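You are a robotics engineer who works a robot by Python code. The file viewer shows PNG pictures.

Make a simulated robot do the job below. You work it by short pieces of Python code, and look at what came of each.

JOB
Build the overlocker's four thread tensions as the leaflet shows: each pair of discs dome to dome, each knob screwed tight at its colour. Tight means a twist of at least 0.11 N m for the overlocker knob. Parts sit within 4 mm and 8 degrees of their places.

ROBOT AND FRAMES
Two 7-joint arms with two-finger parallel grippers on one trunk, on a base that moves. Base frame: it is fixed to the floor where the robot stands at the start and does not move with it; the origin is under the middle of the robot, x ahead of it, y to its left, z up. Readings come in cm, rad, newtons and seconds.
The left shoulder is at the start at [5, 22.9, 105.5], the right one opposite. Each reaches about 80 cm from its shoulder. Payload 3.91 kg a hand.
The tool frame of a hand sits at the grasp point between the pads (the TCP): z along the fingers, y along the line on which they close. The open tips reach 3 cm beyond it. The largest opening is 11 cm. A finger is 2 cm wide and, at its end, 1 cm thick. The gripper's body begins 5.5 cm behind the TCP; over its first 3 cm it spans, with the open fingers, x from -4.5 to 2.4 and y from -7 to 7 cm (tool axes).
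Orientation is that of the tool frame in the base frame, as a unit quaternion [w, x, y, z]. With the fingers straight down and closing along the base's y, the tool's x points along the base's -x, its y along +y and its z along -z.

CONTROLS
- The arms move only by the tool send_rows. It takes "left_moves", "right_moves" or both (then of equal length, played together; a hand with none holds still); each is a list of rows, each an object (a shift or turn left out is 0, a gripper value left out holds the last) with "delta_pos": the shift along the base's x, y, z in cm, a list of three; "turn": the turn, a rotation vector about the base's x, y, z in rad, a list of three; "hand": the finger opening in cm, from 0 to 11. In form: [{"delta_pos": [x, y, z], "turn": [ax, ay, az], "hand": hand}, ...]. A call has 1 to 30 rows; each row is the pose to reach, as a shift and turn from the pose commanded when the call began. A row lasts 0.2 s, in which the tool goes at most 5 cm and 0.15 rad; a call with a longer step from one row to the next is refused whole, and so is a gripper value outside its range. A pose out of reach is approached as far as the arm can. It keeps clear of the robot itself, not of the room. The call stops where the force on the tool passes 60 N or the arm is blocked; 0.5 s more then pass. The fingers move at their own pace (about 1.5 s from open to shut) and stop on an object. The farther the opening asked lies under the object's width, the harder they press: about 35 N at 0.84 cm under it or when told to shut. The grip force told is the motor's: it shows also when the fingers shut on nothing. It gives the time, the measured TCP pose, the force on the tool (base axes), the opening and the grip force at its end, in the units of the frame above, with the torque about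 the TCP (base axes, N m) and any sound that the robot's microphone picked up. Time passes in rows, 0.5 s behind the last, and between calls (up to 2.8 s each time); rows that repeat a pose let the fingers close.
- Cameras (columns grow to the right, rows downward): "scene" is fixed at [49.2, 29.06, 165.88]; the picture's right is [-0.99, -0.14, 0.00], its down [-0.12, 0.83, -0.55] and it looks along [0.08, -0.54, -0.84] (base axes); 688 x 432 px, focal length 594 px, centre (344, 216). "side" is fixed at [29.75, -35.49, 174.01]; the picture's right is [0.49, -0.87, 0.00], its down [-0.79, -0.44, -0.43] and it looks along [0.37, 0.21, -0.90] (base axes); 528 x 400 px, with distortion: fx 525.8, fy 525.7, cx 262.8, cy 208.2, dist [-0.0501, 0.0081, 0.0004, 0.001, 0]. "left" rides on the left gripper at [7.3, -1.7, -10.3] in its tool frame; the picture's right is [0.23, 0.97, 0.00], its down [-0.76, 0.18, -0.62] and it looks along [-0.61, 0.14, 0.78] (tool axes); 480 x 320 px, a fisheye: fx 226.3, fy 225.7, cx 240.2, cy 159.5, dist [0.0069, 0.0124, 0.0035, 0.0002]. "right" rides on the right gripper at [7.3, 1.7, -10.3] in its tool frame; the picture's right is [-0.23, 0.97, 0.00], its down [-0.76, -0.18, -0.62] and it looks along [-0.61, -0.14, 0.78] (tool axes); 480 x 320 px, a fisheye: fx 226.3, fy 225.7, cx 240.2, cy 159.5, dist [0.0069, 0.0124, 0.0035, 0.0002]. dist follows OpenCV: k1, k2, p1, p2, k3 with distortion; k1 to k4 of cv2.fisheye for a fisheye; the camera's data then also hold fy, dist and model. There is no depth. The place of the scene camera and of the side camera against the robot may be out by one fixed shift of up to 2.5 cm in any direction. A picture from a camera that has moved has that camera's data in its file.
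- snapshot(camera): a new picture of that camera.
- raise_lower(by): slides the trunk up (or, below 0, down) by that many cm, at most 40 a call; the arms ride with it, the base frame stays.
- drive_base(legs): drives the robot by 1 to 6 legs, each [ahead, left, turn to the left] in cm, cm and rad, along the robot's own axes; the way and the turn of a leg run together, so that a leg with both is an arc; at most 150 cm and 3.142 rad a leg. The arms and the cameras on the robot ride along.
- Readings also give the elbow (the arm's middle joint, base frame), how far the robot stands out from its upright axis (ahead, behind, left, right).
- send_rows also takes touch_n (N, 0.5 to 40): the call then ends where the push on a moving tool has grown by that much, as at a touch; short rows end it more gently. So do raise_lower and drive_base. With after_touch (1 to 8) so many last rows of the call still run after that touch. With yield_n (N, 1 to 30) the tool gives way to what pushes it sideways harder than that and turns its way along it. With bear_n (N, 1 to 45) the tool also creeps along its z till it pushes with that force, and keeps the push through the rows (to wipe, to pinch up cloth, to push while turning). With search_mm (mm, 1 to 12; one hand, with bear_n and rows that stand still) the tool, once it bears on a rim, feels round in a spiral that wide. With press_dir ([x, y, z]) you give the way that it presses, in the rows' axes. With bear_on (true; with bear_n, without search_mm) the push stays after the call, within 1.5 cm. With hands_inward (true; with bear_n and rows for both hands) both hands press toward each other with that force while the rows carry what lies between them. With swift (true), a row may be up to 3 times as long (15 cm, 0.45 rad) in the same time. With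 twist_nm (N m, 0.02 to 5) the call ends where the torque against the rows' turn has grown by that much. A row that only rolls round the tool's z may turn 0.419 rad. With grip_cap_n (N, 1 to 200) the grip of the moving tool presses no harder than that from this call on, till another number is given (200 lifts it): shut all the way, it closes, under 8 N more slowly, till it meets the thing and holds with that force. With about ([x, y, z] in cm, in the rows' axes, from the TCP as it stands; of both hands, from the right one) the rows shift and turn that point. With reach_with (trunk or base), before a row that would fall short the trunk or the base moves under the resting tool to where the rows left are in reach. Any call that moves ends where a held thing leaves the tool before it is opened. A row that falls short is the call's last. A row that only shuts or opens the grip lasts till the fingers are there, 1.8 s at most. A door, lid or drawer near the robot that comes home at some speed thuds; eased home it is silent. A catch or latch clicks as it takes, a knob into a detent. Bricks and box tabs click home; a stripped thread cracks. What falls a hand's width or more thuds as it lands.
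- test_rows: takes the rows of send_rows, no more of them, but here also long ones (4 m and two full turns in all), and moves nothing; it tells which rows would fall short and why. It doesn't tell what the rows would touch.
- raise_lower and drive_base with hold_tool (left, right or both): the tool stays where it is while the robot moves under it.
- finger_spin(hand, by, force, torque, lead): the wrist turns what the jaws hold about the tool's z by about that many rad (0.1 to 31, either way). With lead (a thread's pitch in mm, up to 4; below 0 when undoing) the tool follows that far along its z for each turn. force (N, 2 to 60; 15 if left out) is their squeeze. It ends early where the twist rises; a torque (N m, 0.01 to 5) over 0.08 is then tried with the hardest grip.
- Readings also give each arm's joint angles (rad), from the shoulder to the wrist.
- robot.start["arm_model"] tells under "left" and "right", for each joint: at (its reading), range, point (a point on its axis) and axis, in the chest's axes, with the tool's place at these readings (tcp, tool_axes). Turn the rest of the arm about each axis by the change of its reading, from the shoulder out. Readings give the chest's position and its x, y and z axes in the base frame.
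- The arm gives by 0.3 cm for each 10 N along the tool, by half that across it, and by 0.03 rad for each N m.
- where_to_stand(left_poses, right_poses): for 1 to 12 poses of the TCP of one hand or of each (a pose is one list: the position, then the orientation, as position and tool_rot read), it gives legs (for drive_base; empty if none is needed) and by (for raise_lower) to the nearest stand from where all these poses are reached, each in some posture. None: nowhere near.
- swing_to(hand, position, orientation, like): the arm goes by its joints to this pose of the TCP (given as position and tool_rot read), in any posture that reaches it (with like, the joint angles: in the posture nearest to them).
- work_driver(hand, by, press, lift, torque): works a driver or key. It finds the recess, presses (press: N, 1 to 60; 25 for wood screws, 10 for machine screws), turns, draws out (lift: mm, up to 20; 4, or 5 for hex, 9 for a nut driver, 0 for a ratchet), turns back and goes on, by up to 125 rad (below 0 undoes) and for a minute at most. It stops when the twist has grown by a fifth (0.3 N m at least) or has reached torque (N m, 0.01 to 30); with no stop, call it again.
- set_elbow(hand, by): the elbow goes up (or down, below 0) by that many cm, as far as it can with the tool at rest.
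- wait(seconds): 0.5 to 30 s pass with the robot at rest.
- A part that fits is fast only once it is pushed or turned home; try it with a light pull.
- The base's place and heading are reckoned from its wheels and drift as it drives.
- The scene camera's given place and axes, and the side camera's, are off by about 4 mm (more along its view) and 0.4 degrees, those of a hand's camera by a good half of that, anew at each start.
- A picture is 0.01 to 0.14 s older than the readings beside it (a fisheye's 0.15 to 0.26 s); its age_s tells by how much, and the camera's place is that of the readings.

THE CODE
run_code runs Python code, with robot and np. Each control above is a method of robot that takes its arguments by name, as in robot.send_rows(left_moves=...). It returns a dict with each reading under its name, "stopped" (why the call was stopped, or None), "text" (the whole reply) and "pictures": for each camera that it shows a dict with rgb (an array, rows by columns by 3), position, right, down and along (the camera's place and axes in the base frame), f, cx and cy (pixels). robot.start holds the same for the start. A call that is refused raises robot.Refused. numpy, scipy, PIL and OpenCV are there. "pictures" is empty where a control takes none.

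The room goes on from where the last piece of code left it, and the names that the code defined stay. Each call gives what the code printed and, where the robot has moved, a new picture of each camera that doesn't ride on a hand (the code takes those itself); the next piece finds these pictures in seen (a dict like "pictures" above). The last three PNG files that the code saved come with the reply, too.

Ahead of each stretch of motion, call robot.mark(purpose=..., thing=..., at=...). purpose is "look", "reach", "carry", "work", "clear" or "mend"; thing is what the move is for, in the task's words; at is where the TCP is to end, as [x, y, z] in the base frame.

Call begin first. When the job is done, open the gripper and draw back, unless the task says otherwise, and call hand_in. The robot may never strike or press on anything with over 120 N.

Request:
begin()

```text
The code runs in /workdir/runs/start0.
t: 0.0
left_position: [49.88, 21.79, 108.37]
left_tool_rot: [0.0, -0.001, 1.0, 0.0]
left_contact_force: [0.9, 0.7, 0.1]
left_wrist_torque: [-0.02, 0.04, 0.01]
left_gripper_width: 10.99
left_finger_force: 0.1
left_joint angles: [1.941, 0.644, -1.436, 1.367, -1.335, 1.974, -2.349]
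left_elbow: [29.15, 39.8, 115.0]
right_position: [36.96, -19.23, 103.32]
right_tool_rot: [0.0, 0.0, 1.0, 0.0]
right_contact_force: [0.1, 0.4, 0.1]
right_wrist_torque: [0.02, 0.0, -0.02]
right_gripper_width: 11.01
right_finger_force: 0.1
right_joint angles: [1.688, 0.82, -1.126, 2.002, -1.251, 2.011, -1.869]
right_elbow: [27.06, -44.49, 109.09]
trunk travel left (down, up): [-27.5, 22.8]
robot x, y, heading: [0.13, 0.11, 0.004]
stands out: [54.6, 29.5, 46.6, 51.2]
chest position: [-0.01, 0.08, 105.55]
chest axes: [[1.0, 0.0, 0.0], [0.0, 1.0, 0.0], [0.0, 0.0, 1.0]]
at 0 s; pictures: scene, side
```

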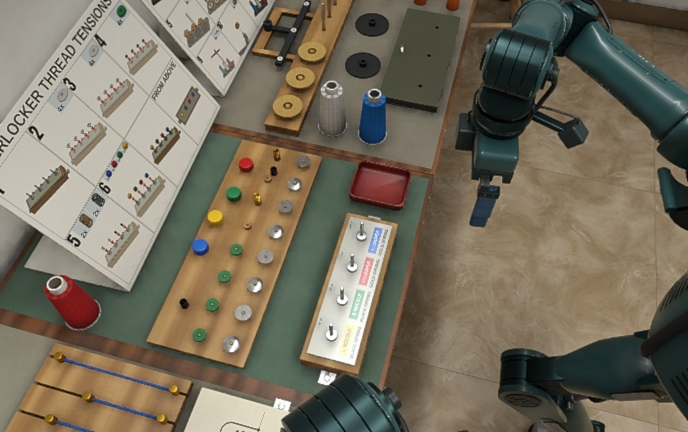

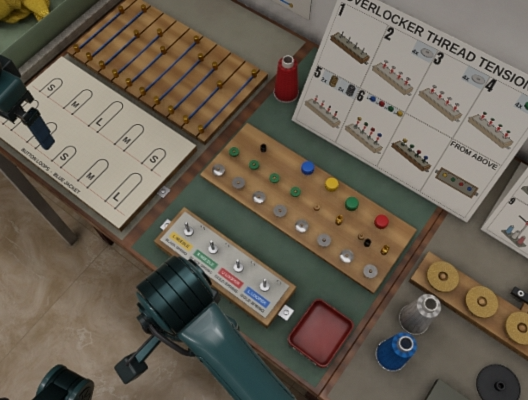

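```python
from PIL import Image
import cv2, os
print(os.getcwd())
print({k:(v if k!='pictures' else list(v)) for k,v in robot.start.items() if k!='text'})
P=robot.start['pictures']
def up(rgb,box,s,name):
    im=Image.fromarray(rgb).crop(box); im=im.resize((im.width*s,im.height*s),Image.LANCZOS); im.save(name)
for c in P: print(c,{k:v for k,v in P[c].items() if k!='rgb'})
up(P['side']['rgb'],(280,0,528,230),5,'a.png')
up(P['scene']['rgb'],(0,0,230,300),4,'b.png')
up(P['scene']['rgb'],(130,120,430,400),4,'c.png')
```

```text
/workdir/runs/start0
{'stopped': None, 't': 0.0, 'left_position': [49.88, 21.79, 108.37], 'left_tool_rot': [0.0, -0.001, 1.0, 0.0], 'left_contact_force': [0.9, 0.7, 0.1], 'left_wrist_torque': [-0.02, 0.04, 0.01], 'left_gripper_width': 10.99, 'left_finger_force': 0.1, 'left_joint angles': [1.941, 0.644, -1.436, 1.367, -1.335, 1.974, -2.349], 'left_elbow': [29.15, 39.8, 115.0], 'right_position': [36.96, -19.23, 103.32], 'right_tool_rot': [0.0, 0.0, 1.0, 0.0], 'right_contact_force': [0.1, 0.4, 0.1], 'right_wrist_torque': [0.02, 0.0, -0.02], 'right_gripper_width': 11.01, 'right_finger_force': 0.1, 'right_joint angles': [1.688, 0.82, -1.126, 2.002, -1.251, 2.011, -1.869], 'right_elbow': [27.06, -44.49, 109.09], 'trunk travel left (down, up)': [-27.5, 22.8], 'robot x, y, heading': [0.13, 0.11, 0.004], 'stands out': [54.6, 29.5, 46.6, 51.2], 'chest position': [-0.01, 0.08, 105.55], 'chest axes': [[1.0, 0.0, 0.0], [0.0, 1.0, 0.0], [0.0, 0.0, 1.0]], 'pictures': ['scene', 'right', 'left', 'side'], 'arm_model': {'left': {'at': [1.94133, 0.64385, -1.43571, 1.36607, -1.33605, 1.97414, -2.34974], 'range': [[-1.15192, 2.96706], [-0.40143, 2.56563], [-2.56563, 2.56563], [0.03491, 2.51327], [-2.86234, 2.86234], [-2.00713, 2.00713], [-3.00197, 3.00197]], 'point': [[5.0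, 16.46, 0.0], [5.0, 22.9, 0.0], [11.93, 28.48, 2.69], [29.12, 39.92, 9.66], [36.59, 35.14, 13.86], [49.78, 21.8, 21.87], [49.78, 21.8, 16.37]], 'axis': [[0.0, -1.0, 0.0], [-0.3621, 0.0, 0.9321], [-0.7456, -0.6002, -0.2896], [0.4342, -0.1077, -0.8944], [-0.6466, 0.654, -0.3927], [0.711, 0.7032, 0.0004], [-0.0004, -0.0001, 1.0]], 'slides': [False, False, False, False, False, False, False], 'tcp': [49.79, 21.8, 2.87], 'tool_axes': [[-1.0, -0.001, -0.0004], [-0.001, 1.0, 0.0001], [0.0004, 0.0001, -1.0]]}, 'right': {'at': [1.68843, 0.81996, -1.12609, 2.00172, -1.2521, 2.00992, -1.86977], 'range': [[-1.15192, 2.96706], [-0.40143, 2.56563], [-2.56563, 2.56563], [0.03491, 2.51327], [-2.86234, 2.86234], [-2.00713, 2.00713], [-3.00197, 3.00197]], 'point': [[5.0, -16.46, 0.0], [5.0, -22.9, 0.0], [11.3, -29.7, 0.74], [27.21, -44.33, 3.49], [31.51, -36.84, 8.14], [36.95, -19.2, 16.81], [36.95, -19.2, 11.31]], 'axis': [[0.0, -1.0, 0.0], [0.1174, 0.0, -0.9931], [0.6776, -0.7311, 0.0801], [-0.4183, -0.2935, 0.8596], [0.2666, 0.865, 0.4251], [-0.9556, 0.2945, 0.0001], [-0.0001, -0.0001, -1.0]], 'slides': [False, False, False, False, False, False, False], 'tcp': [36.95, -19.2, -2.19], 'tool_axes': [[-1.0, -0.0001, 0.0001], [-0.0001, 1.0, -0.0001], [-0.0001, -0.0001, -1.0]]}}}
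scene {'position': array([ 49.2 ,  29.06, 165.88]), 'right': array([-0.9904, -0.1381,  0.    ]), 'down': array([-0.1156,  0.8289, -0.5473]), 'along': array([ 0.0756, -0.542 , -0.837 ]), 'f': 593.5, 'cx': 344.0, 'cy': 216.0, 'age_s': 0.037}
right {'position': array([ 29.7 , -17.58, 113.55]), 'right': array([ 0.2272,  0.9739, -0.0012]), 'down': array([ 0.7609, -0.1767,  0.6244]), 'along': array([ 0.6078, -0.1428, -0.7811]), 'f': 226.3, 'cx': 240.2, 'cy': 159.5, 'fy': 225.7, 'dist': array([0.0069, 0.0124, 0.0035, 0.0002]), 'model': 'fisheye', 'age_s': 0.184}
left {'position': array([ 42.44,  20.2 , 118.58]), 'right': array([-0.2286,  0.9735,  0.0016]), 'down': array([0.7626, 0.178 , 0.622 ]), 'along': array([ 0.6052,  0.1433, -0.7831]), 'f': 226.3, 'cx': 240.2, 'cy': 159.5, 'fy': 225.7, 'dist': array([0.0069, 0.0124, 0.0035, 0.0002]), 'model': 'fisheye', 'age_s': 0.24}
side {'position': array([ 29.75, -35.49, 174.01]), 'right': array([ 0.4918, -0.8707,  0.    ]), 'down': array([-0.7864, -0.4442, -0.4292]), 'along': array([ 0.3737,  0.2111, -0.9032]), 'f': 525.8, 'cx': 262.8, 'cy': 208.2, 'fy': 525.7, 'dist': array([-0.0501,  0.0081,  0.0004,  0.001 ,  0.    ]), 'model': 'radial', 'age_s': 0.026}
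at 0 s; pictures: a.png, b.png, c.png
```

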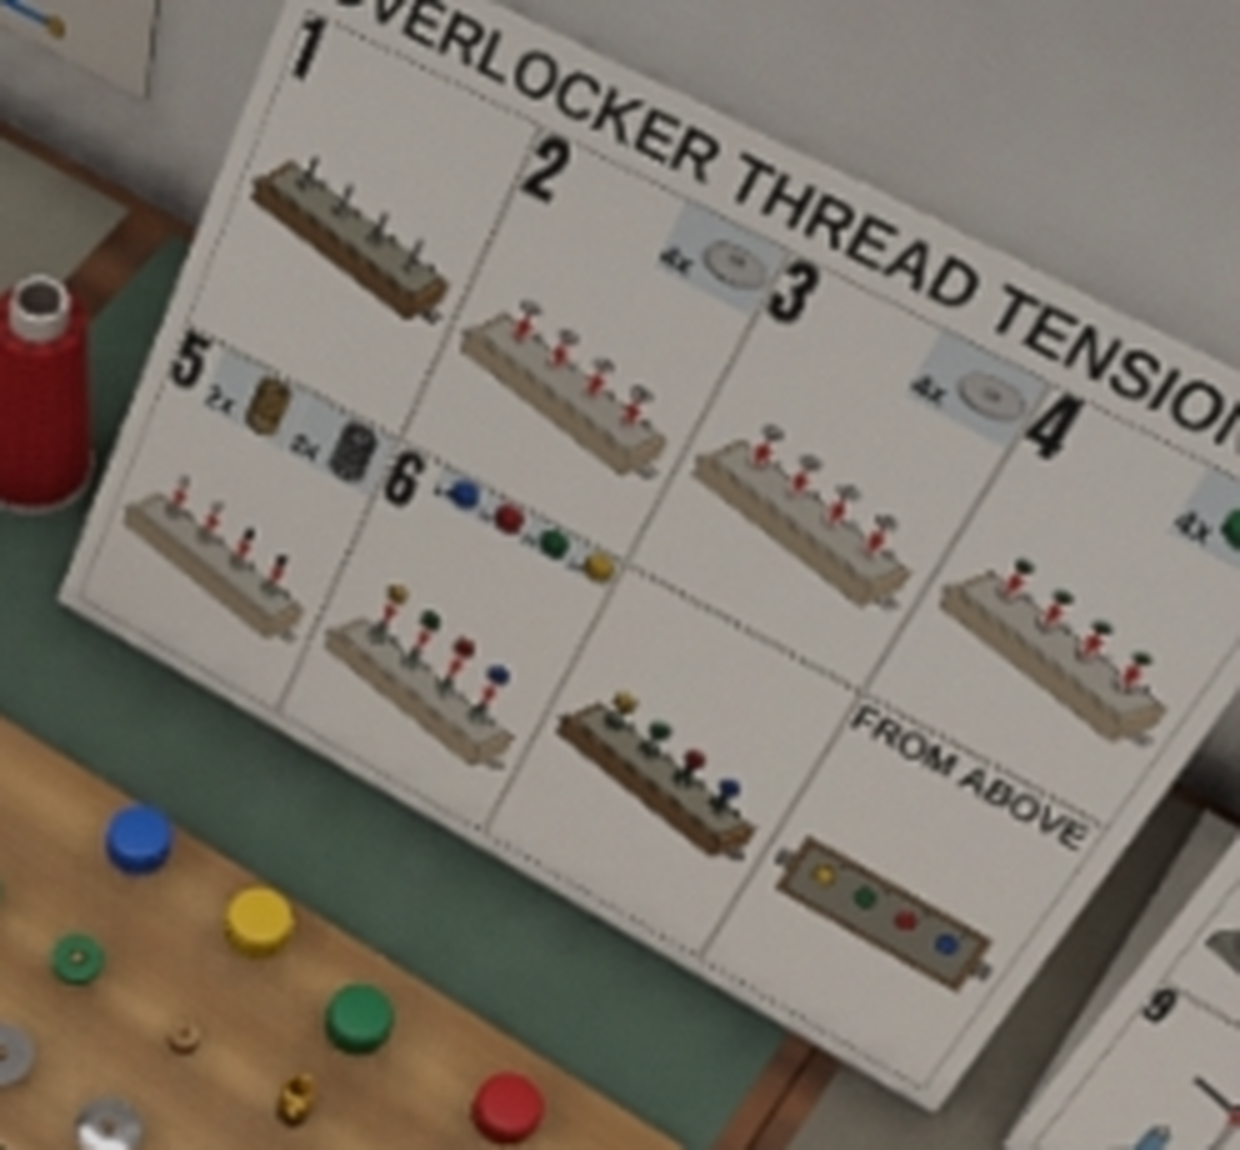

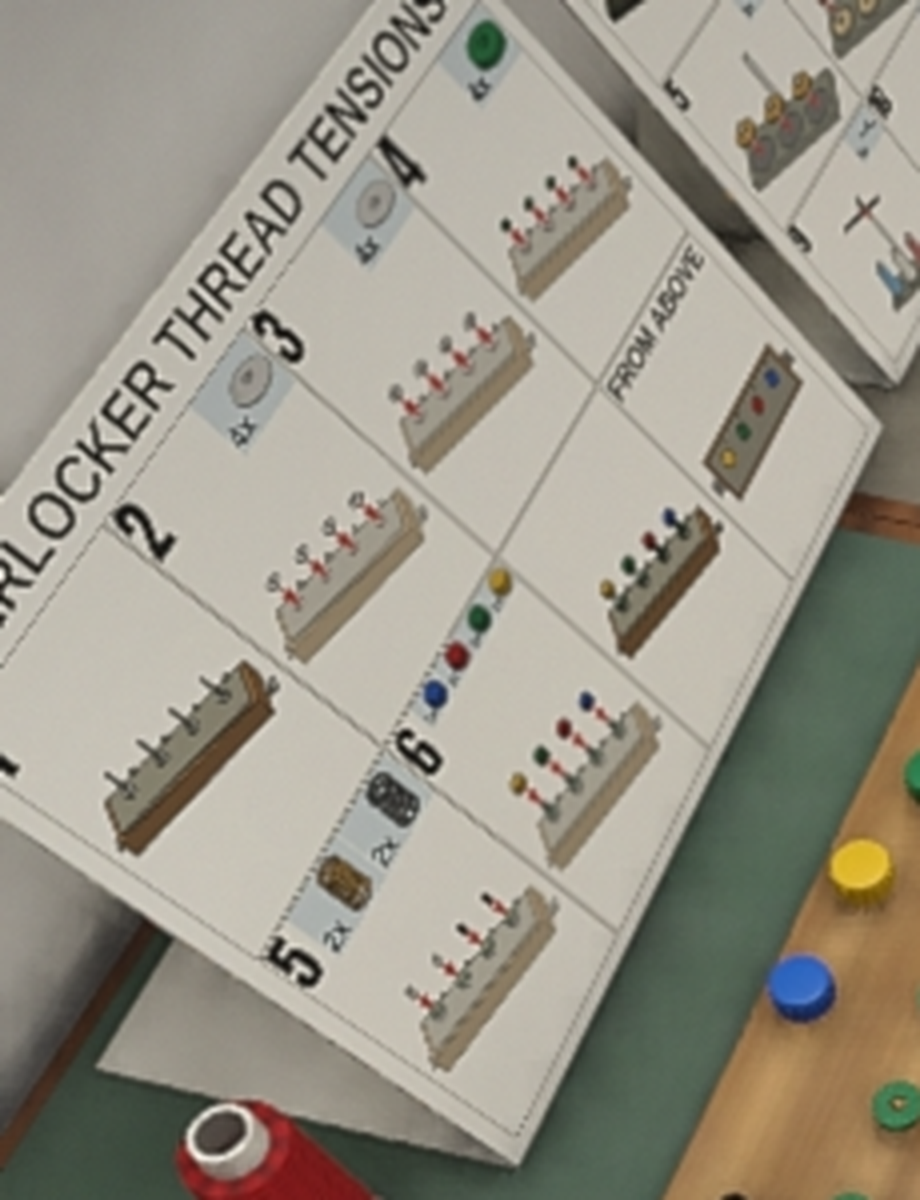

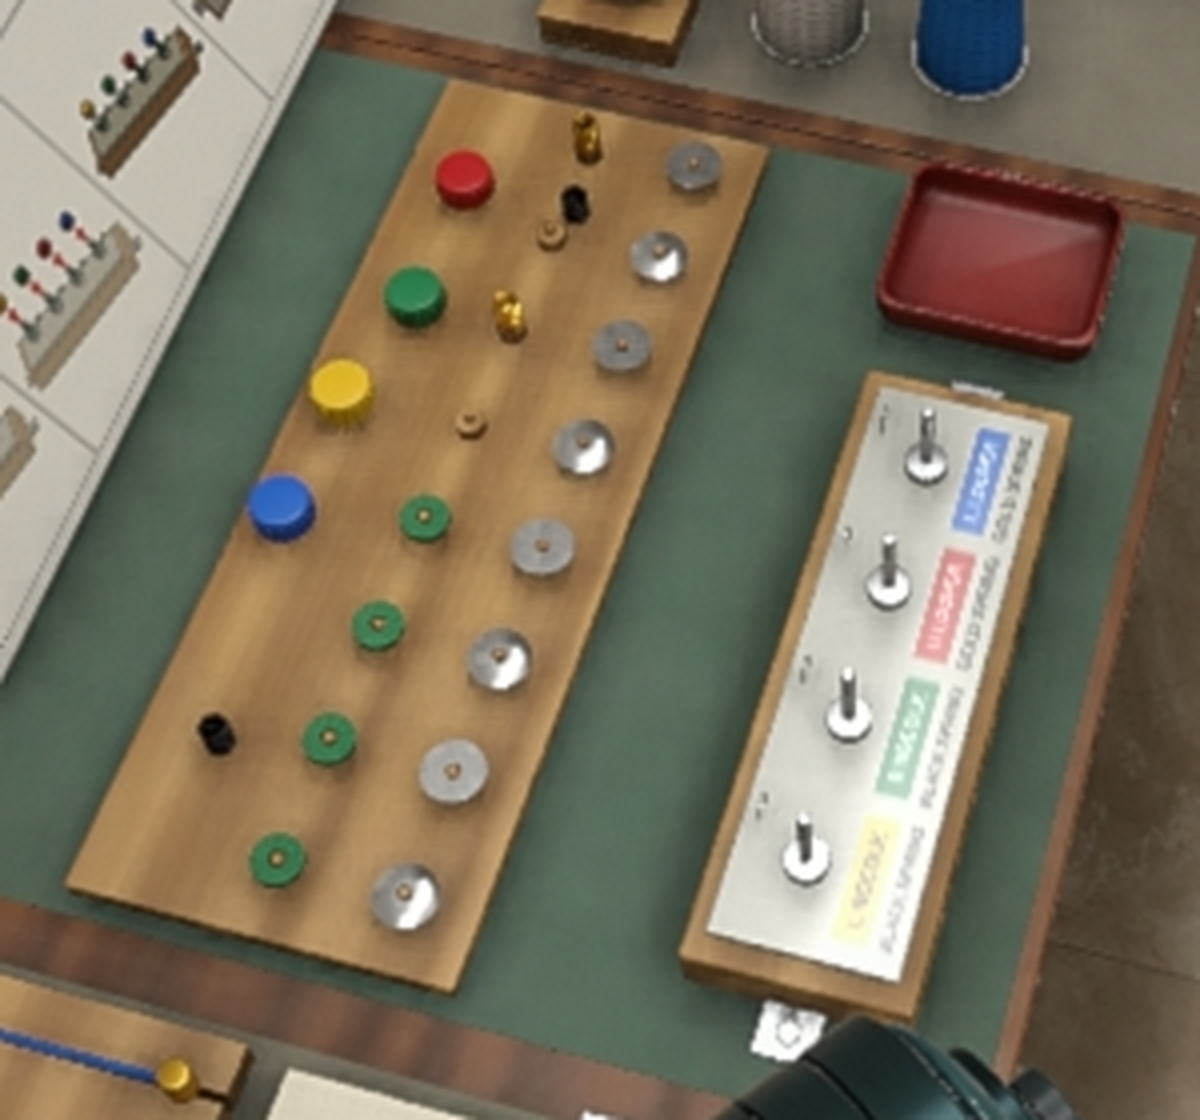

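```python
up(P['left']['rgb'],(0,0,480,320),3,'a.png')
up(P['right']['rgb'],(0,0,480,320),3,'b.png')
up(P['side']['rgb'],(140,110,430,340),5,'c.png')
```

```text
at 0 s; pictures: a.png, b.png, c.png
```

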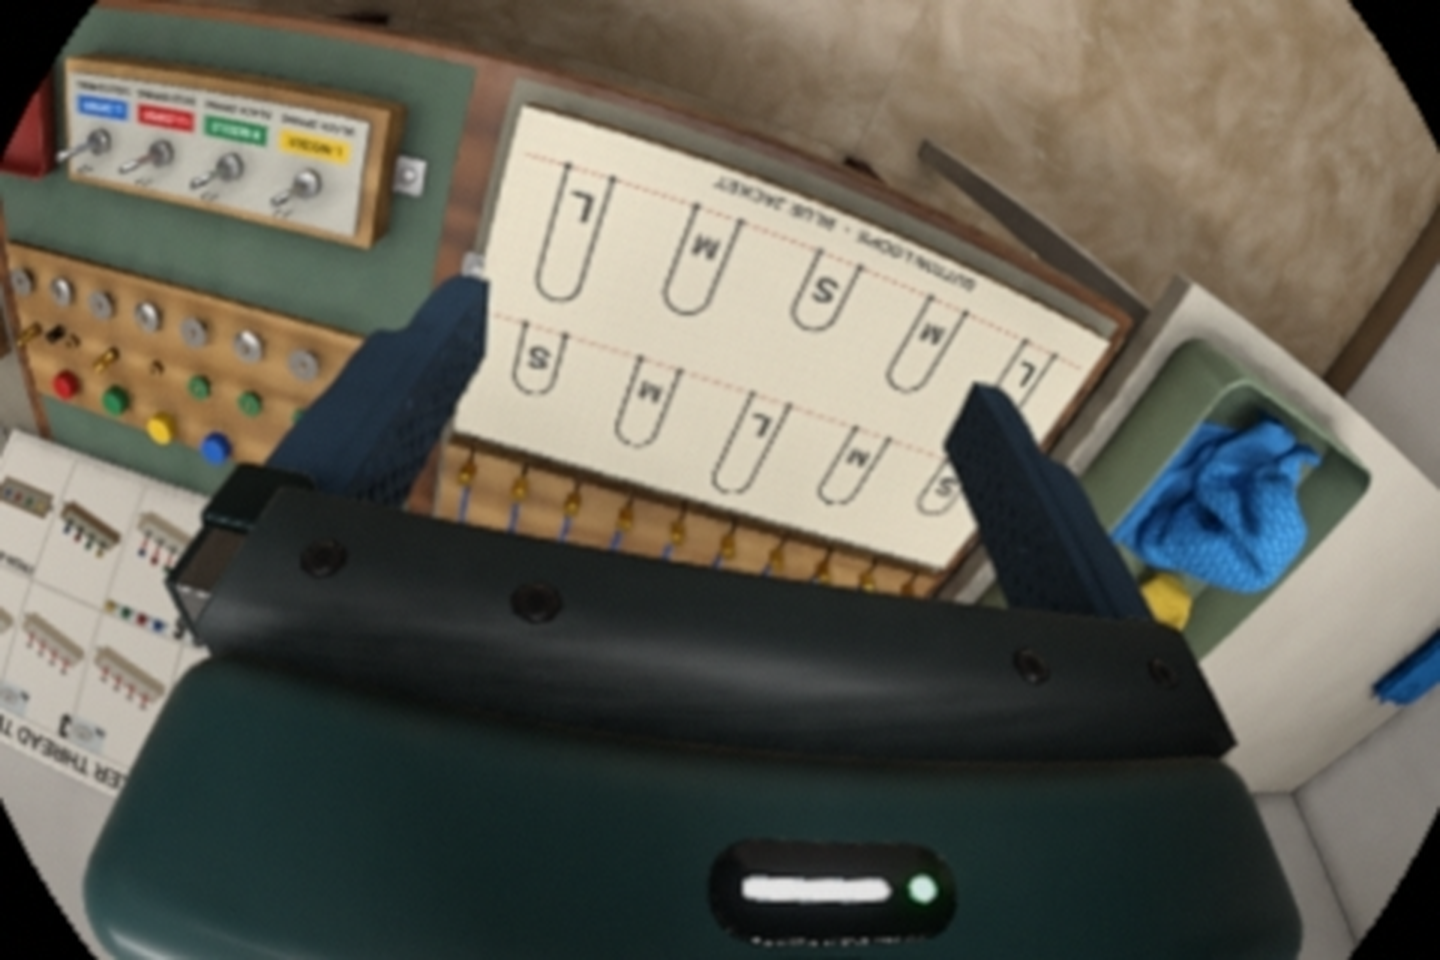

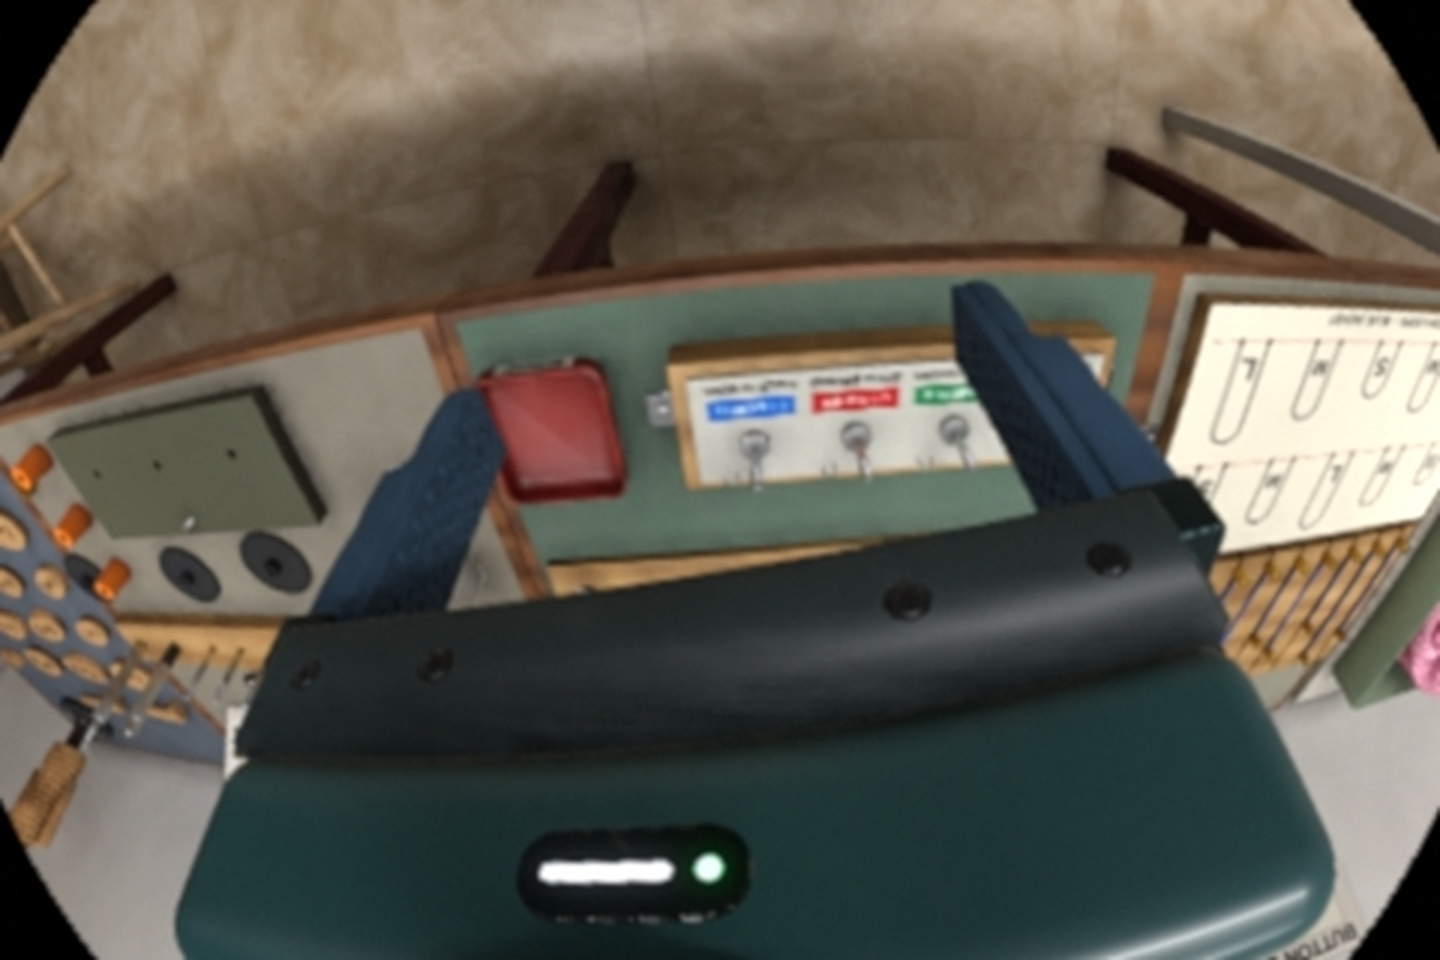

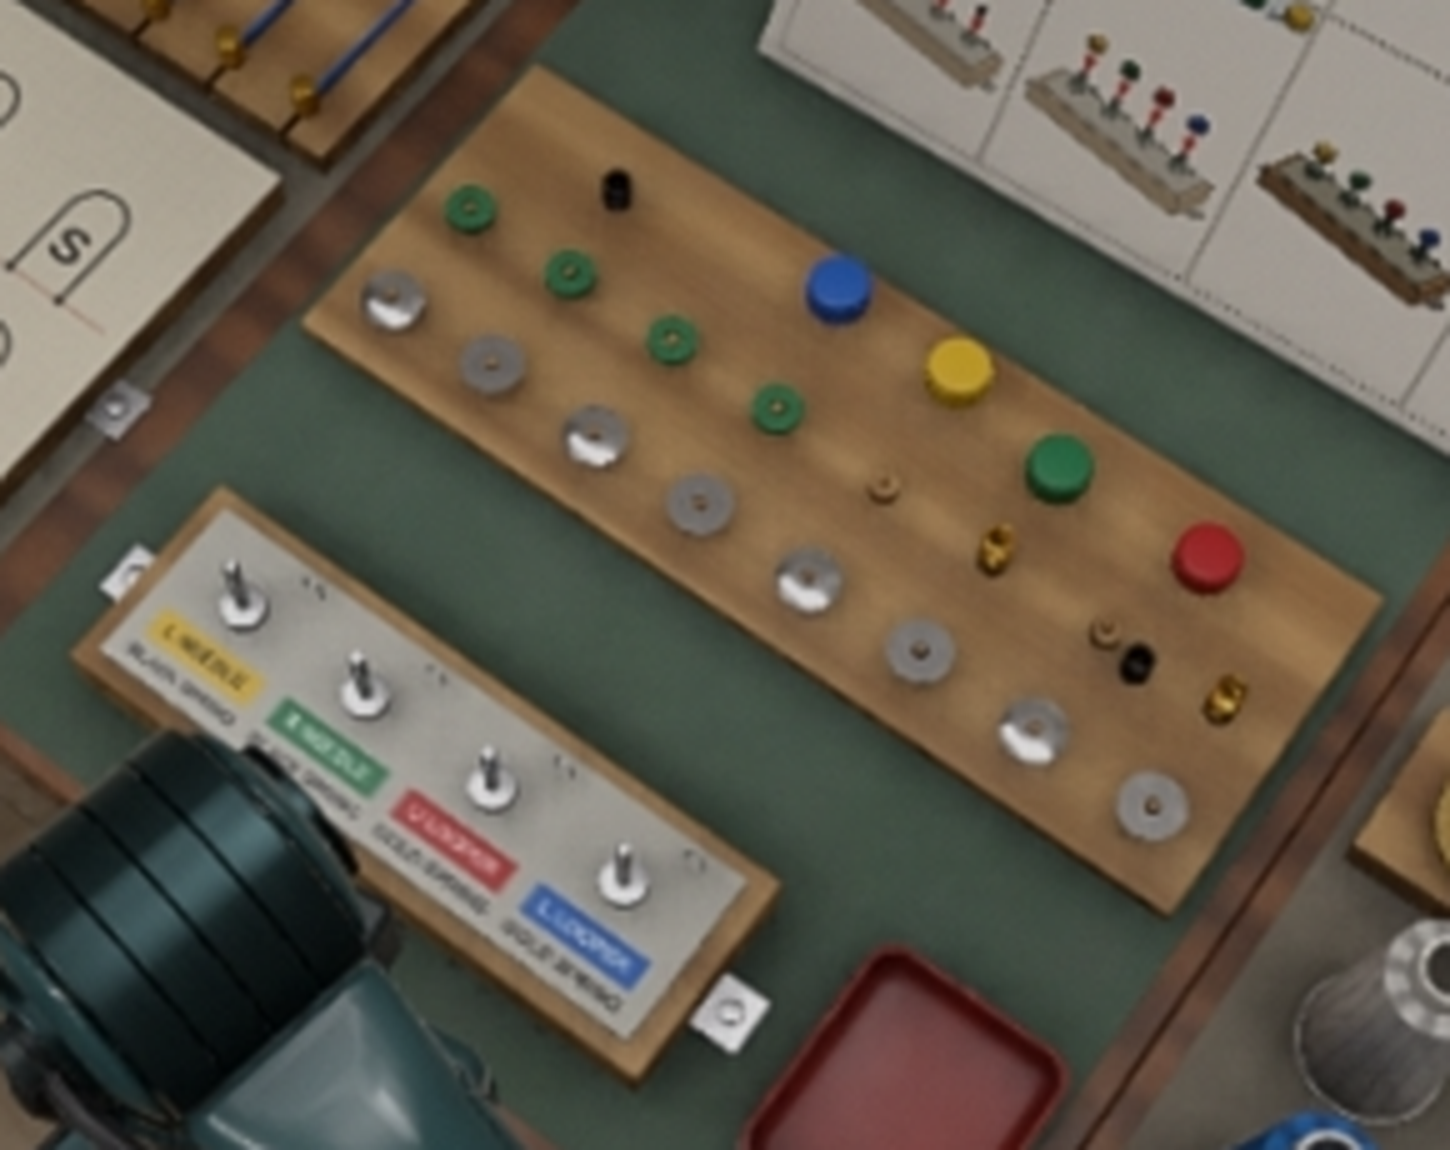

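```python
from scipy.spatial.transform import Rotation as Rot
from scipy.optimize import least_squares
def Rcam(c): 
    R=np.array([c['right'],c['down'],c['along']],float)
    U,S,Vt=np.linalg.svd(R); return U@Vt
def Kof(c): return np.array([[c['f'],0,c['cx']],[0,c.get('fy',c['f']),c['cy']],[0,0,1.]])
def ray(c,uv):
    p=np.array([[uv]],float); K=Kof(c)
    if c.get('model')=='fisheye':
        x=(uv[0]-c['cx'])/c['f']; y=(uv[1]-c['cy'])/c['fy']; td=np.hypot(x,y); k=c['dist']; t=td
        for _ in range(20): t=td/(1+k[0]*t**2+k[1]*t**4+k[2]*t**6+k[3]*t**8)
        d=np.array([x/td*np.sin(t),y/td*np.sin(t),np.cos(t)])
    else:
        n=cv2.undistortPoints(p,K,np.array(c['dist']) if 'dist' in c else None)[0,0]; d=np.array([n[0],n[1],1.])
    d=Rcam(c).T@d; return np.array(c['position'],float),d/np.linalg.norm(d)
def proj(c,X):
    X=np.atleast_2d(np.array(X,float)); Y=(X-c['position'])@Rcam(c).T
    if c.get('model')=='fisheye':
        r=np.hypot(Y[:,0],Y[:,1]); t=np.arctan2(r,Y[:,2]); k=c['dist']; td=t*(1+k[0]*t**2+k[1]*t**4+k[2]*t**6+k[3]*t**8)
        return np.c_[c['cx']+c['f']*td*Y[:,0]/r,c['cy']+c['fy']*td*Y[:,1]/r]
    return cv2.projectPoints(Y,np.zeros(3),np.zeros(3),Kof(c),np.array(c['dist']) if 'dist' in c else None)[0][:,0]
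def tri(obs):
    A=np.zeros((3,3));b=np.zeros(3);rs=[ray(c,uv) for c,uv in obs]
    for o,d in rs: M=np.eye(3)-np.outer(d,d);A+=M;b+=M@o
    X=np.linalg.solve(A,b); return X,[round(float(np.linalg.norm(np.cross(X-o,d))),2) for o,d in rs]
def onz(c,uv,z):
    o,d=ray(c,uv); return o+d*(z-o[2])/d[2]
sc=lambda u,v:(130+u/4-.5,120+v/4-.5)
sd=lambda u,v:(140+u/5-.5,110+v/5-.5)
h3=lambda u,v:(u/3-.5,v/3-.5)
pts={'pY':((805,860),(242,607)),'pG':((848,719),(365,697)),'pR':((888,587),(491,789)),'pB':((926,463),(624,884)),
'tY':((804,818),(232,566)),'tG':((848,673),(357,657)),'tR':((890,539),(487,751)),'tB':((928,414),(624,848)),
'd0':((405,896),(393,299)),'d1':((453,771),(492,364)),'d2':((499,659),(596,436)),'d3':((543,546),(700,504)),'d4':((583,446),(809,581)),'d5':((622,345),(920,651)),'d6':((659,256),(1034,732)),'d7':((694,165),(1152,805)),
'f0':((277,859),(470,208)),'f1':((329,738),(570,273)),'f2':((378,624),(672,340)),'f3':((424,517),(778,408)),
'kB':((281,504),(839,285)),'kY':((342,386),(960,367)),'kG':((415,292),(1060,463)),'kR':((464,175),(1209,553)),
'sb0':((216,733),(617,189)),'sb1':((575,204),(1137,662)),'sg0':((509,315),(996,549)),'sg1':((587,138),(1226,698)),
'peg0':((470,424),(883,488)),'peg1':((551,234),(1105,633)),
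'bd0':((66,886),(538,65)),'bd1':((455,992),(302,322)),'bd2':((768,150),(1168,915)),'bd3':((452,81),(1384,598)),
'pl0':((706,932),(229,509)),'pl1':((899,982),(100,650)),'pl2':((1048,424),(628,1038)),'pl3':((880,388),(746,881))}
T0={}
for k,(a,b) in pts.items():
    X,e=tri([(P['scene'],sc(*a)),(P['side'],sd(*b))]);T0[k]=X;print(k,X.round(2),e)
for k,l,r in [('pB',(98,142),(755,443)),('pR',(161,153),(856,436)),('pG',(230,166),(955,429))]:
    print(k,tri([(P['left'],h3(*l)),(P['right'],h3(*r))]))
```

```text
pY [56.15 -4.   82.43] [0.38, 0.38]
pG [55.38 -9.95 82.34] [0.38, 0.38]
pR [ 54.6  -15.87  82.34] [0.37, 0.37]
pB [ 53.84 -21.87  82.29] [0.4, 0.4]
tY [56.17 -4.09 86.23] [0.43, 0.43]
tG [55.39 -9.98 86.28] [0.41, 0.41]
tR [ 54.6  -15.86  86.28] [0.42, 0.42]
tB [ 53.88 -21.8   86.19] [0.45, 0.45]
d0 [71.11 -1.3  80.52] [0.47, 0.47]
d1 [70.42 -6.43 80.75] [0.45, 0.45]
d2 [ 69.8  -11.58  80.4 ] [0.46, 0.46]
d3 [ 69.05 -16.69  80.79] [0.46, 0.46]
d4 [ 68.45 -21.88  80.39] [0.42, 0.42]
d5 [ 67.76 -26.97  80.76] [0.46, 0.46]
d6 [ 67.11 -32.18  80.36] [0.44, 0.44]
d7 [ 66.45 -37.26  80.71] [0.5, 0.5]
f0 [76.19 -1.95 80.86] [0.48, 0.48]
f1 [75.53 -7.09 80.85] [0.48, 0.48]
f2 [ 74.86 -12.23  80.85] [0.47, 0.47]
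f3 [ 74.25 -17.38  80.79] [0.49, 0.49]
kB [ 80.19 -16.98  81.19] [0.53, 0.53]
kY [ 79.14 -22.94  81.31] [0.54, 0.54]
kG [ 77.27 -28.23  81.23] [0.55, 0.55]
kR [ 76.63 -34.92  81.2 ] [0.54, 0.54]
sb0 [80.03 -6.75 80.72] [0.49, 0.49]
sb1 [ 71.42 -34.38  80.63] [0.51, 0.51]
sg0 [ 72.88 -27.66  81.06] [0.46, 0.46]
sg1 [ 71.56 -37.93  81.01] [0.52, 0.52]
peg0 [ 73.56 -22.52  80.04] [0.44, 0.44]
peg1 [ 72.17 -32.81  80.23] [0.43, 0.43]
bd0 [84.42 -0.31 79.47] [0.56, 0.56]
bd1 [68.67  1.75 79.6 ] [0.56, 0.56]
bd2 [ 63.41 -39.6   79.4 ] [0.45, 0.45]
bd3 [ 79.05 -41.68  79.52] [0.58, 0.58]
pl0 [59.49 -1.05 81.7 ] [0.47, 0.47]
pl1 [ 5.214e+01 -7.000e-02  8.188e+01] [0.42, 0.42]
pl2 [ 49.06 -24.7   81.92] [0.43, 0.43]
pl3 [ 56.24 -25.6   81.78] [0.4, 0.4]
pB (array([ 52.55364326, -20.95536703,  81.09771628]), [0.1, 0.1])
pR (array([ 53.41284777, -15.00060234,  80.92652937]), [0.18, 0.18])
pG (array([54.14249357, -8.93774888, 80.97205619]), [0.21, 0.21])
at 0 s; pictures: none, as the robot has not moved
```

```python
def avg(cam,n=6):
    ps=[robot.snapshot(camera=cam)['pictures'][cam] for _ in range(n)]
    c=dict(ps[-1]); c['f32']=np.mean([p['rgb'].astype(float) for p in ps],0); c['rgb']=c['f32'].round().astype(np.uint8)
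    c['sd']=np.mean(np.std([p['rgb'].astype(float) for p in ps],0)); return c
S0=avg('scene');D0=avg('side');print(S0['sd'],D0['sd'])
up(D0['rgb'],(295,60,365,135),14,'a.png')
up(S0['rgb'],(60,185,150,275),12,'b.png')
for uv in [(625,170),(1115,155),(165,285),(1165,115)]:
    print(uv,onz(P['right'],h3(*uv),0).round(1))
for uv in [(503,352),(500,395),(660,170),(690,225),(540,430)]:
    print(uv,onz(P['scene'],uv,25).round(1),onz(P['scene'],uv,10).round(1))
off=np.array([1.25,-0.93,1.35])
q=[0,0,1,0]
poses=[list(T0[k]-off+[0,0,2.5])+q for k in ['sb0','kB','kR','d0','d7','f0','pY','pB']]+[list(T0[k]-off+[0,0,10])+q for k in ['sb0','kB','pY','pB']]
r=robot.where_to_stand(right_poses=[[float(x) for x in p] for p in poses]);print(r['text'])
```

```text
0.6628482396326031 0.6636833994792724
(625, 170) [ 50.1 -39.    0. ]
(1115, 155) [61.4 47.   0. ]
(165, 285) [  37.3 -144.5    0. ]
(1165, 115) [54.3 57.9  0. ]
(503, 352) [ 17.5 -27.9  25. ] [ 14.2 -34.   10. ]
(500, 395) [ 18.3 -17.1  25. ] [ 15. -22.  10.]
(660, 170) [-29.3 -91.5  25. ] [ -37.7 -104.3   10. ]
(690, 225) [-34.7 -72.6  25. ] [-43.7 -83.4  10. ]
(540, 430) [  9.3 -10.3  25. ] [  5.  -14.5  10. ]
legs: [[15.0, 7.5, 0.0], [0.0, 0.0, 0.524]]
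by: 0.0
at 0 s; pictures: scene, side, a.png, b.png
```

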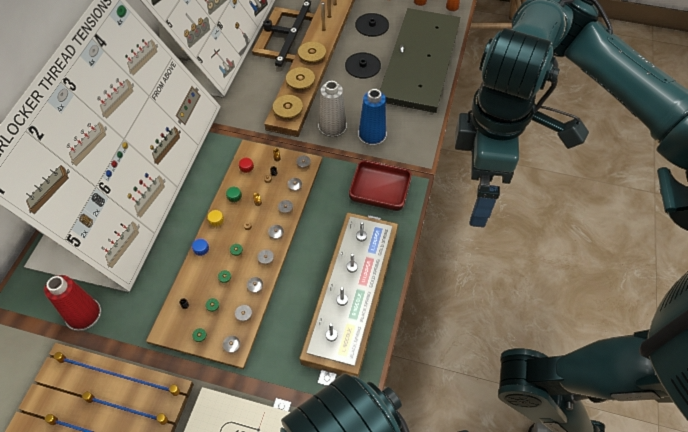

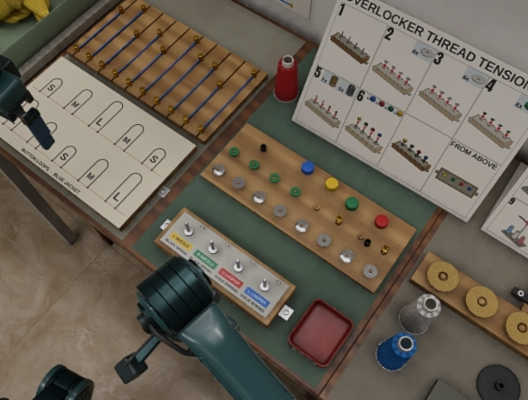

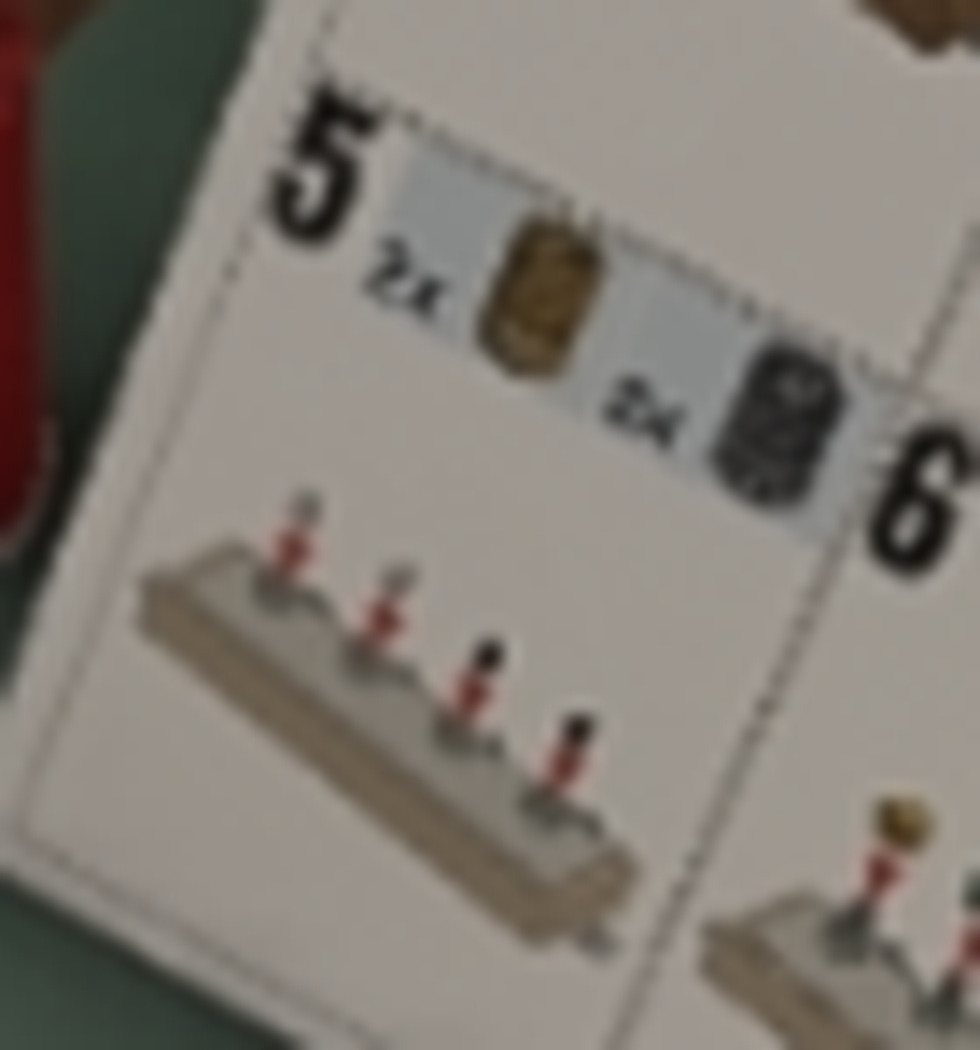

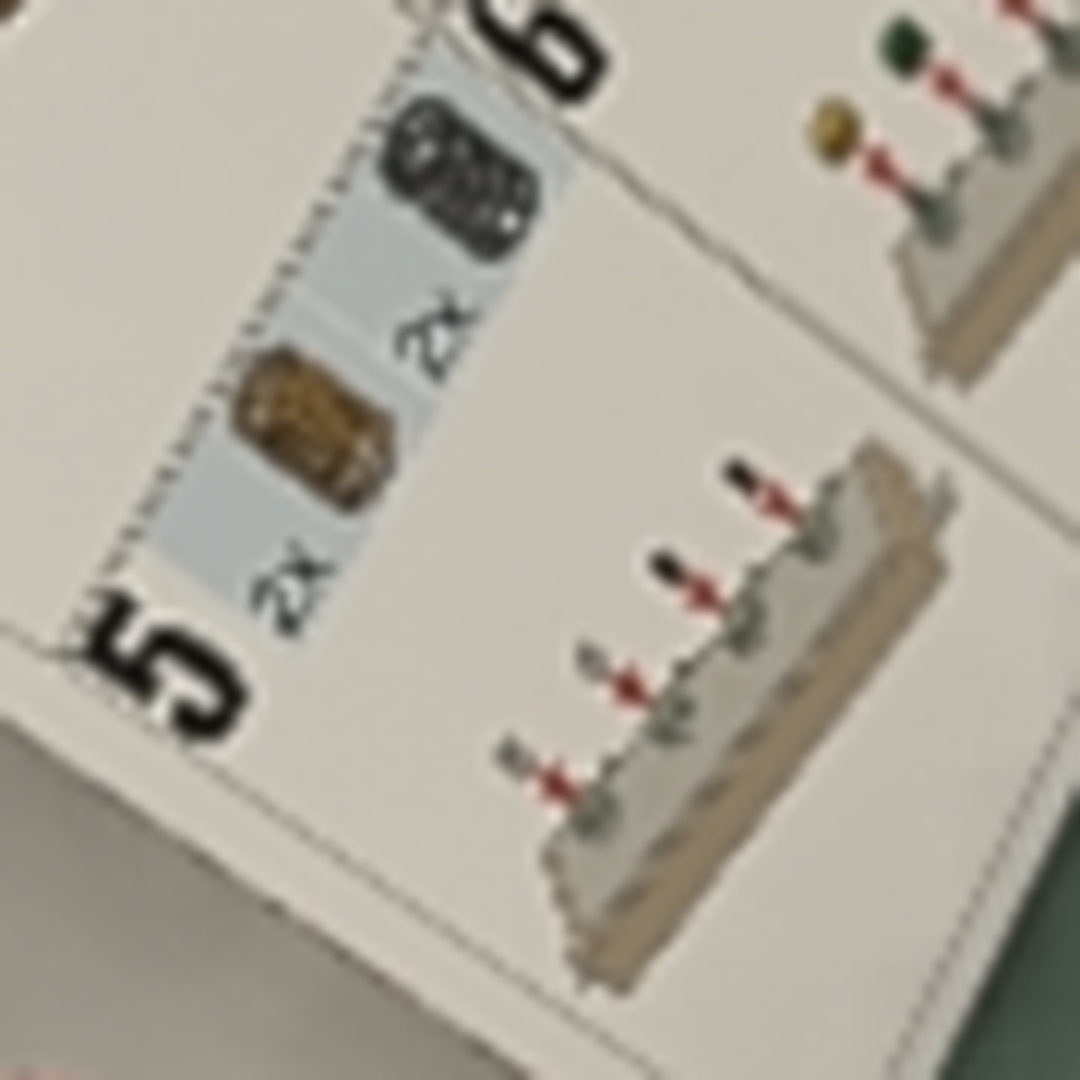

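```python
for nm,(u,v) in dict(s1=(513,755),s2=(590,658),s3=(667,568),s4=(738,475),goldicon=(315,430),blackicon=(460,180),paper=(400,700)).items():
    x,y=int(60+u/12),int(185+v/12); a=S0['f32'][y-1:y+2,x-1:x+2].mean((0,1)); print(nm,a.round(),(a/a.sum()).round(3))
for dv in [(17,0),(19,0),(19,3),(21,3)]:
    ps=[[float(p[0]-dv[0]),float(p[1]-dv[1])]+[float(x) for x in p[2:]] for p in poses]
    print(dv,robot.where_to_stand(right_poses=ps)['text'].replace('\n',' | '))
cur=np.array(robot.start['right_position'])
for dv in [(19,2)]:
    rows=[]
    for k,dz in [('d0',2.5),('pY',9),('pY',2.5),('d7',2.5),('pB',9),('pB',2.5),('sb0',2.5),('sb0',8),('kB',2.5),('kR',2.5),('sg1',2.5),('f0',2.5)]:
        rows.append({'delta_pos':[float(x) for x in (T0[k]-off+[-dv[0],-dv[1],dz]-cur)]})
    print(robot.test_rows(right_moves=rows)['text'])
print(onz(P['scene'],(386,385),78.3)-off,onz(P['scene'],(433,176),78.3)-off)
print(tri([(P['scene'],(131,291)),(P['side'],(292,119.5))])[0]-off,tri([(P['scene'],(220,106)),(P['side'],(467,221.5))])[0]-off)
```

```text
s1 [149. 144. 133.] [0.35  0.338 0.312]
s2 [152. 146. 135.] [0.351 0.337 0.312]
s3 [112. 104.  94.] [0.362 0.334 0.304]
s4 [120. 112. 101.] [0.359 0.336 0.305]
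goldicon [100.  78.  46.] [0.445 0.35  0.205]
blackicon [60. 59. 57.] [0.341 0.337 0.321]
paper [198. 193. 180.] [0.347 0.338 0.315]
(17, 0) legs: [[7.5, 7.5, 0.0]] | by: 0.0
(19, 0) legs: [[7.5, 7.5, 0.0]] | by: -10.0
(19, 3) legs: [[7.5, 7.5, 0.0]] | by: 0.0
(21, 3) legs: [[0.0, 7.5, 0.0], [0.0, 0.0, 0.262]] | by: 0.0
every row is in reach
[45.53173794  2.13512524 76.95      ] [ 40.81959397 -37.72552757  76.95      ]
[88.54582602 -7.38274922 77.91783996] [ 84.38234234 -48.94629494  77.91814294]
at 0 s; pictures: scene, side
```

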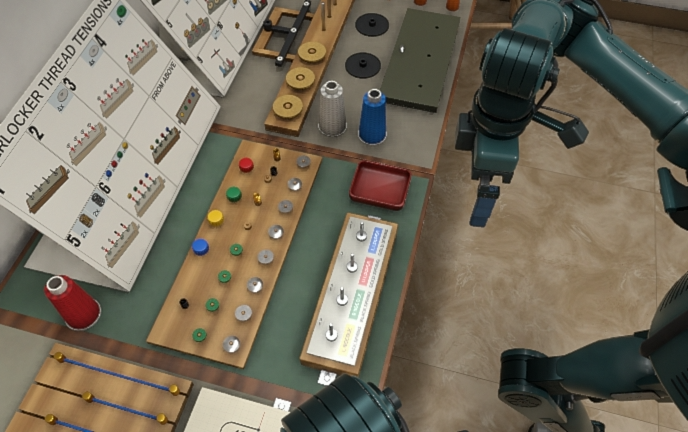

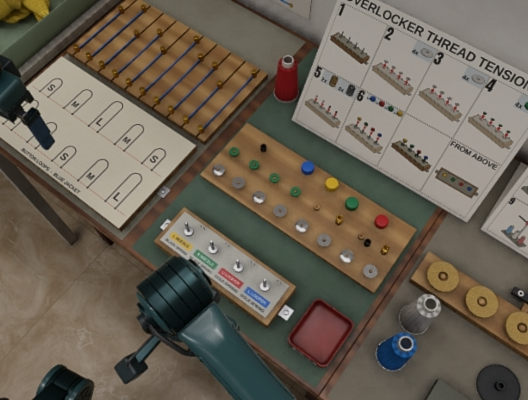

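```python
robot.mark(purpose='reach',thing='tension discs',at=[57,-14,103.3])
r=robot.drive_base(legs=[[20,5,0]]);print(r['text'])
LOG=[]
def snap(tag,n=4):
    ps=[robot.snapshot(camera='right') for _ in range(n)]
    c=dict(ps[-1]['pictures']['right']); c['f32']=np.mean([p['pictures']['right']['rgb'].astype(float) for p in ps],0)
    c['rgb']=c['f32'].round().astype(np.uint8); c['tag']=tag; c['rd']={k:v for k,v in ps[-1].items() if k not in('pictures',)}
    LOG.append(c); return c
c=snap('after drive'); print(c['rd']['text']); up(c['rgb'],(0,0,480,320),3,'a.png')
```

```text
t: 1.9
left_position: [69.63, 26.73, 108.31]
left_tool_rot: [0.0, -0.001, 1.0, 0.0]
left_contact_force: [-0.1, 0.1, 0.2]
left_wrist_torque: [0.0, -0.02, -0.02]
left_gripper_width: 10.99
left_finger_force: 0.1
left_joint angles: [1.941, 0.644, -1.436, 1.367, -1.337, 1.974, -2.349]
left_elbow: [48.96, 44.82, 115.14]
right_position: [56.72, -14.28, 103.41]
right_tool_rot: [0.0, 0.0, 1.0, 0.0]
right_contact_force: [-0.2, -0.3, 0.2]
right_wrist_torque: [0.02, 0.04, -0.03]
right_gripper_width: 11.01
right_finger_force: 0.1
right_joint angles: [1.688, 0.82, -1.126, 2.002, -1.251, 2.011, -1.869]
right_elbow: [46.75, -39.44, 108.93]
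trunk travel left (down, up): [-27.5, 22.8]
robot x, y, heading: [19.8, 4.83, -0.001]
stands out: [54.6, 29.5, 46.6, 51.2]
chest position: [19.87, 4.88, 105.57]
chest axes: [[1.0, 0.0007, -0.0003], [-0.0007, 1.0, 0.0], [0.0003, 0.0, 1.0]]
taken
at 2 s; pictures: scene, side, a.png
```

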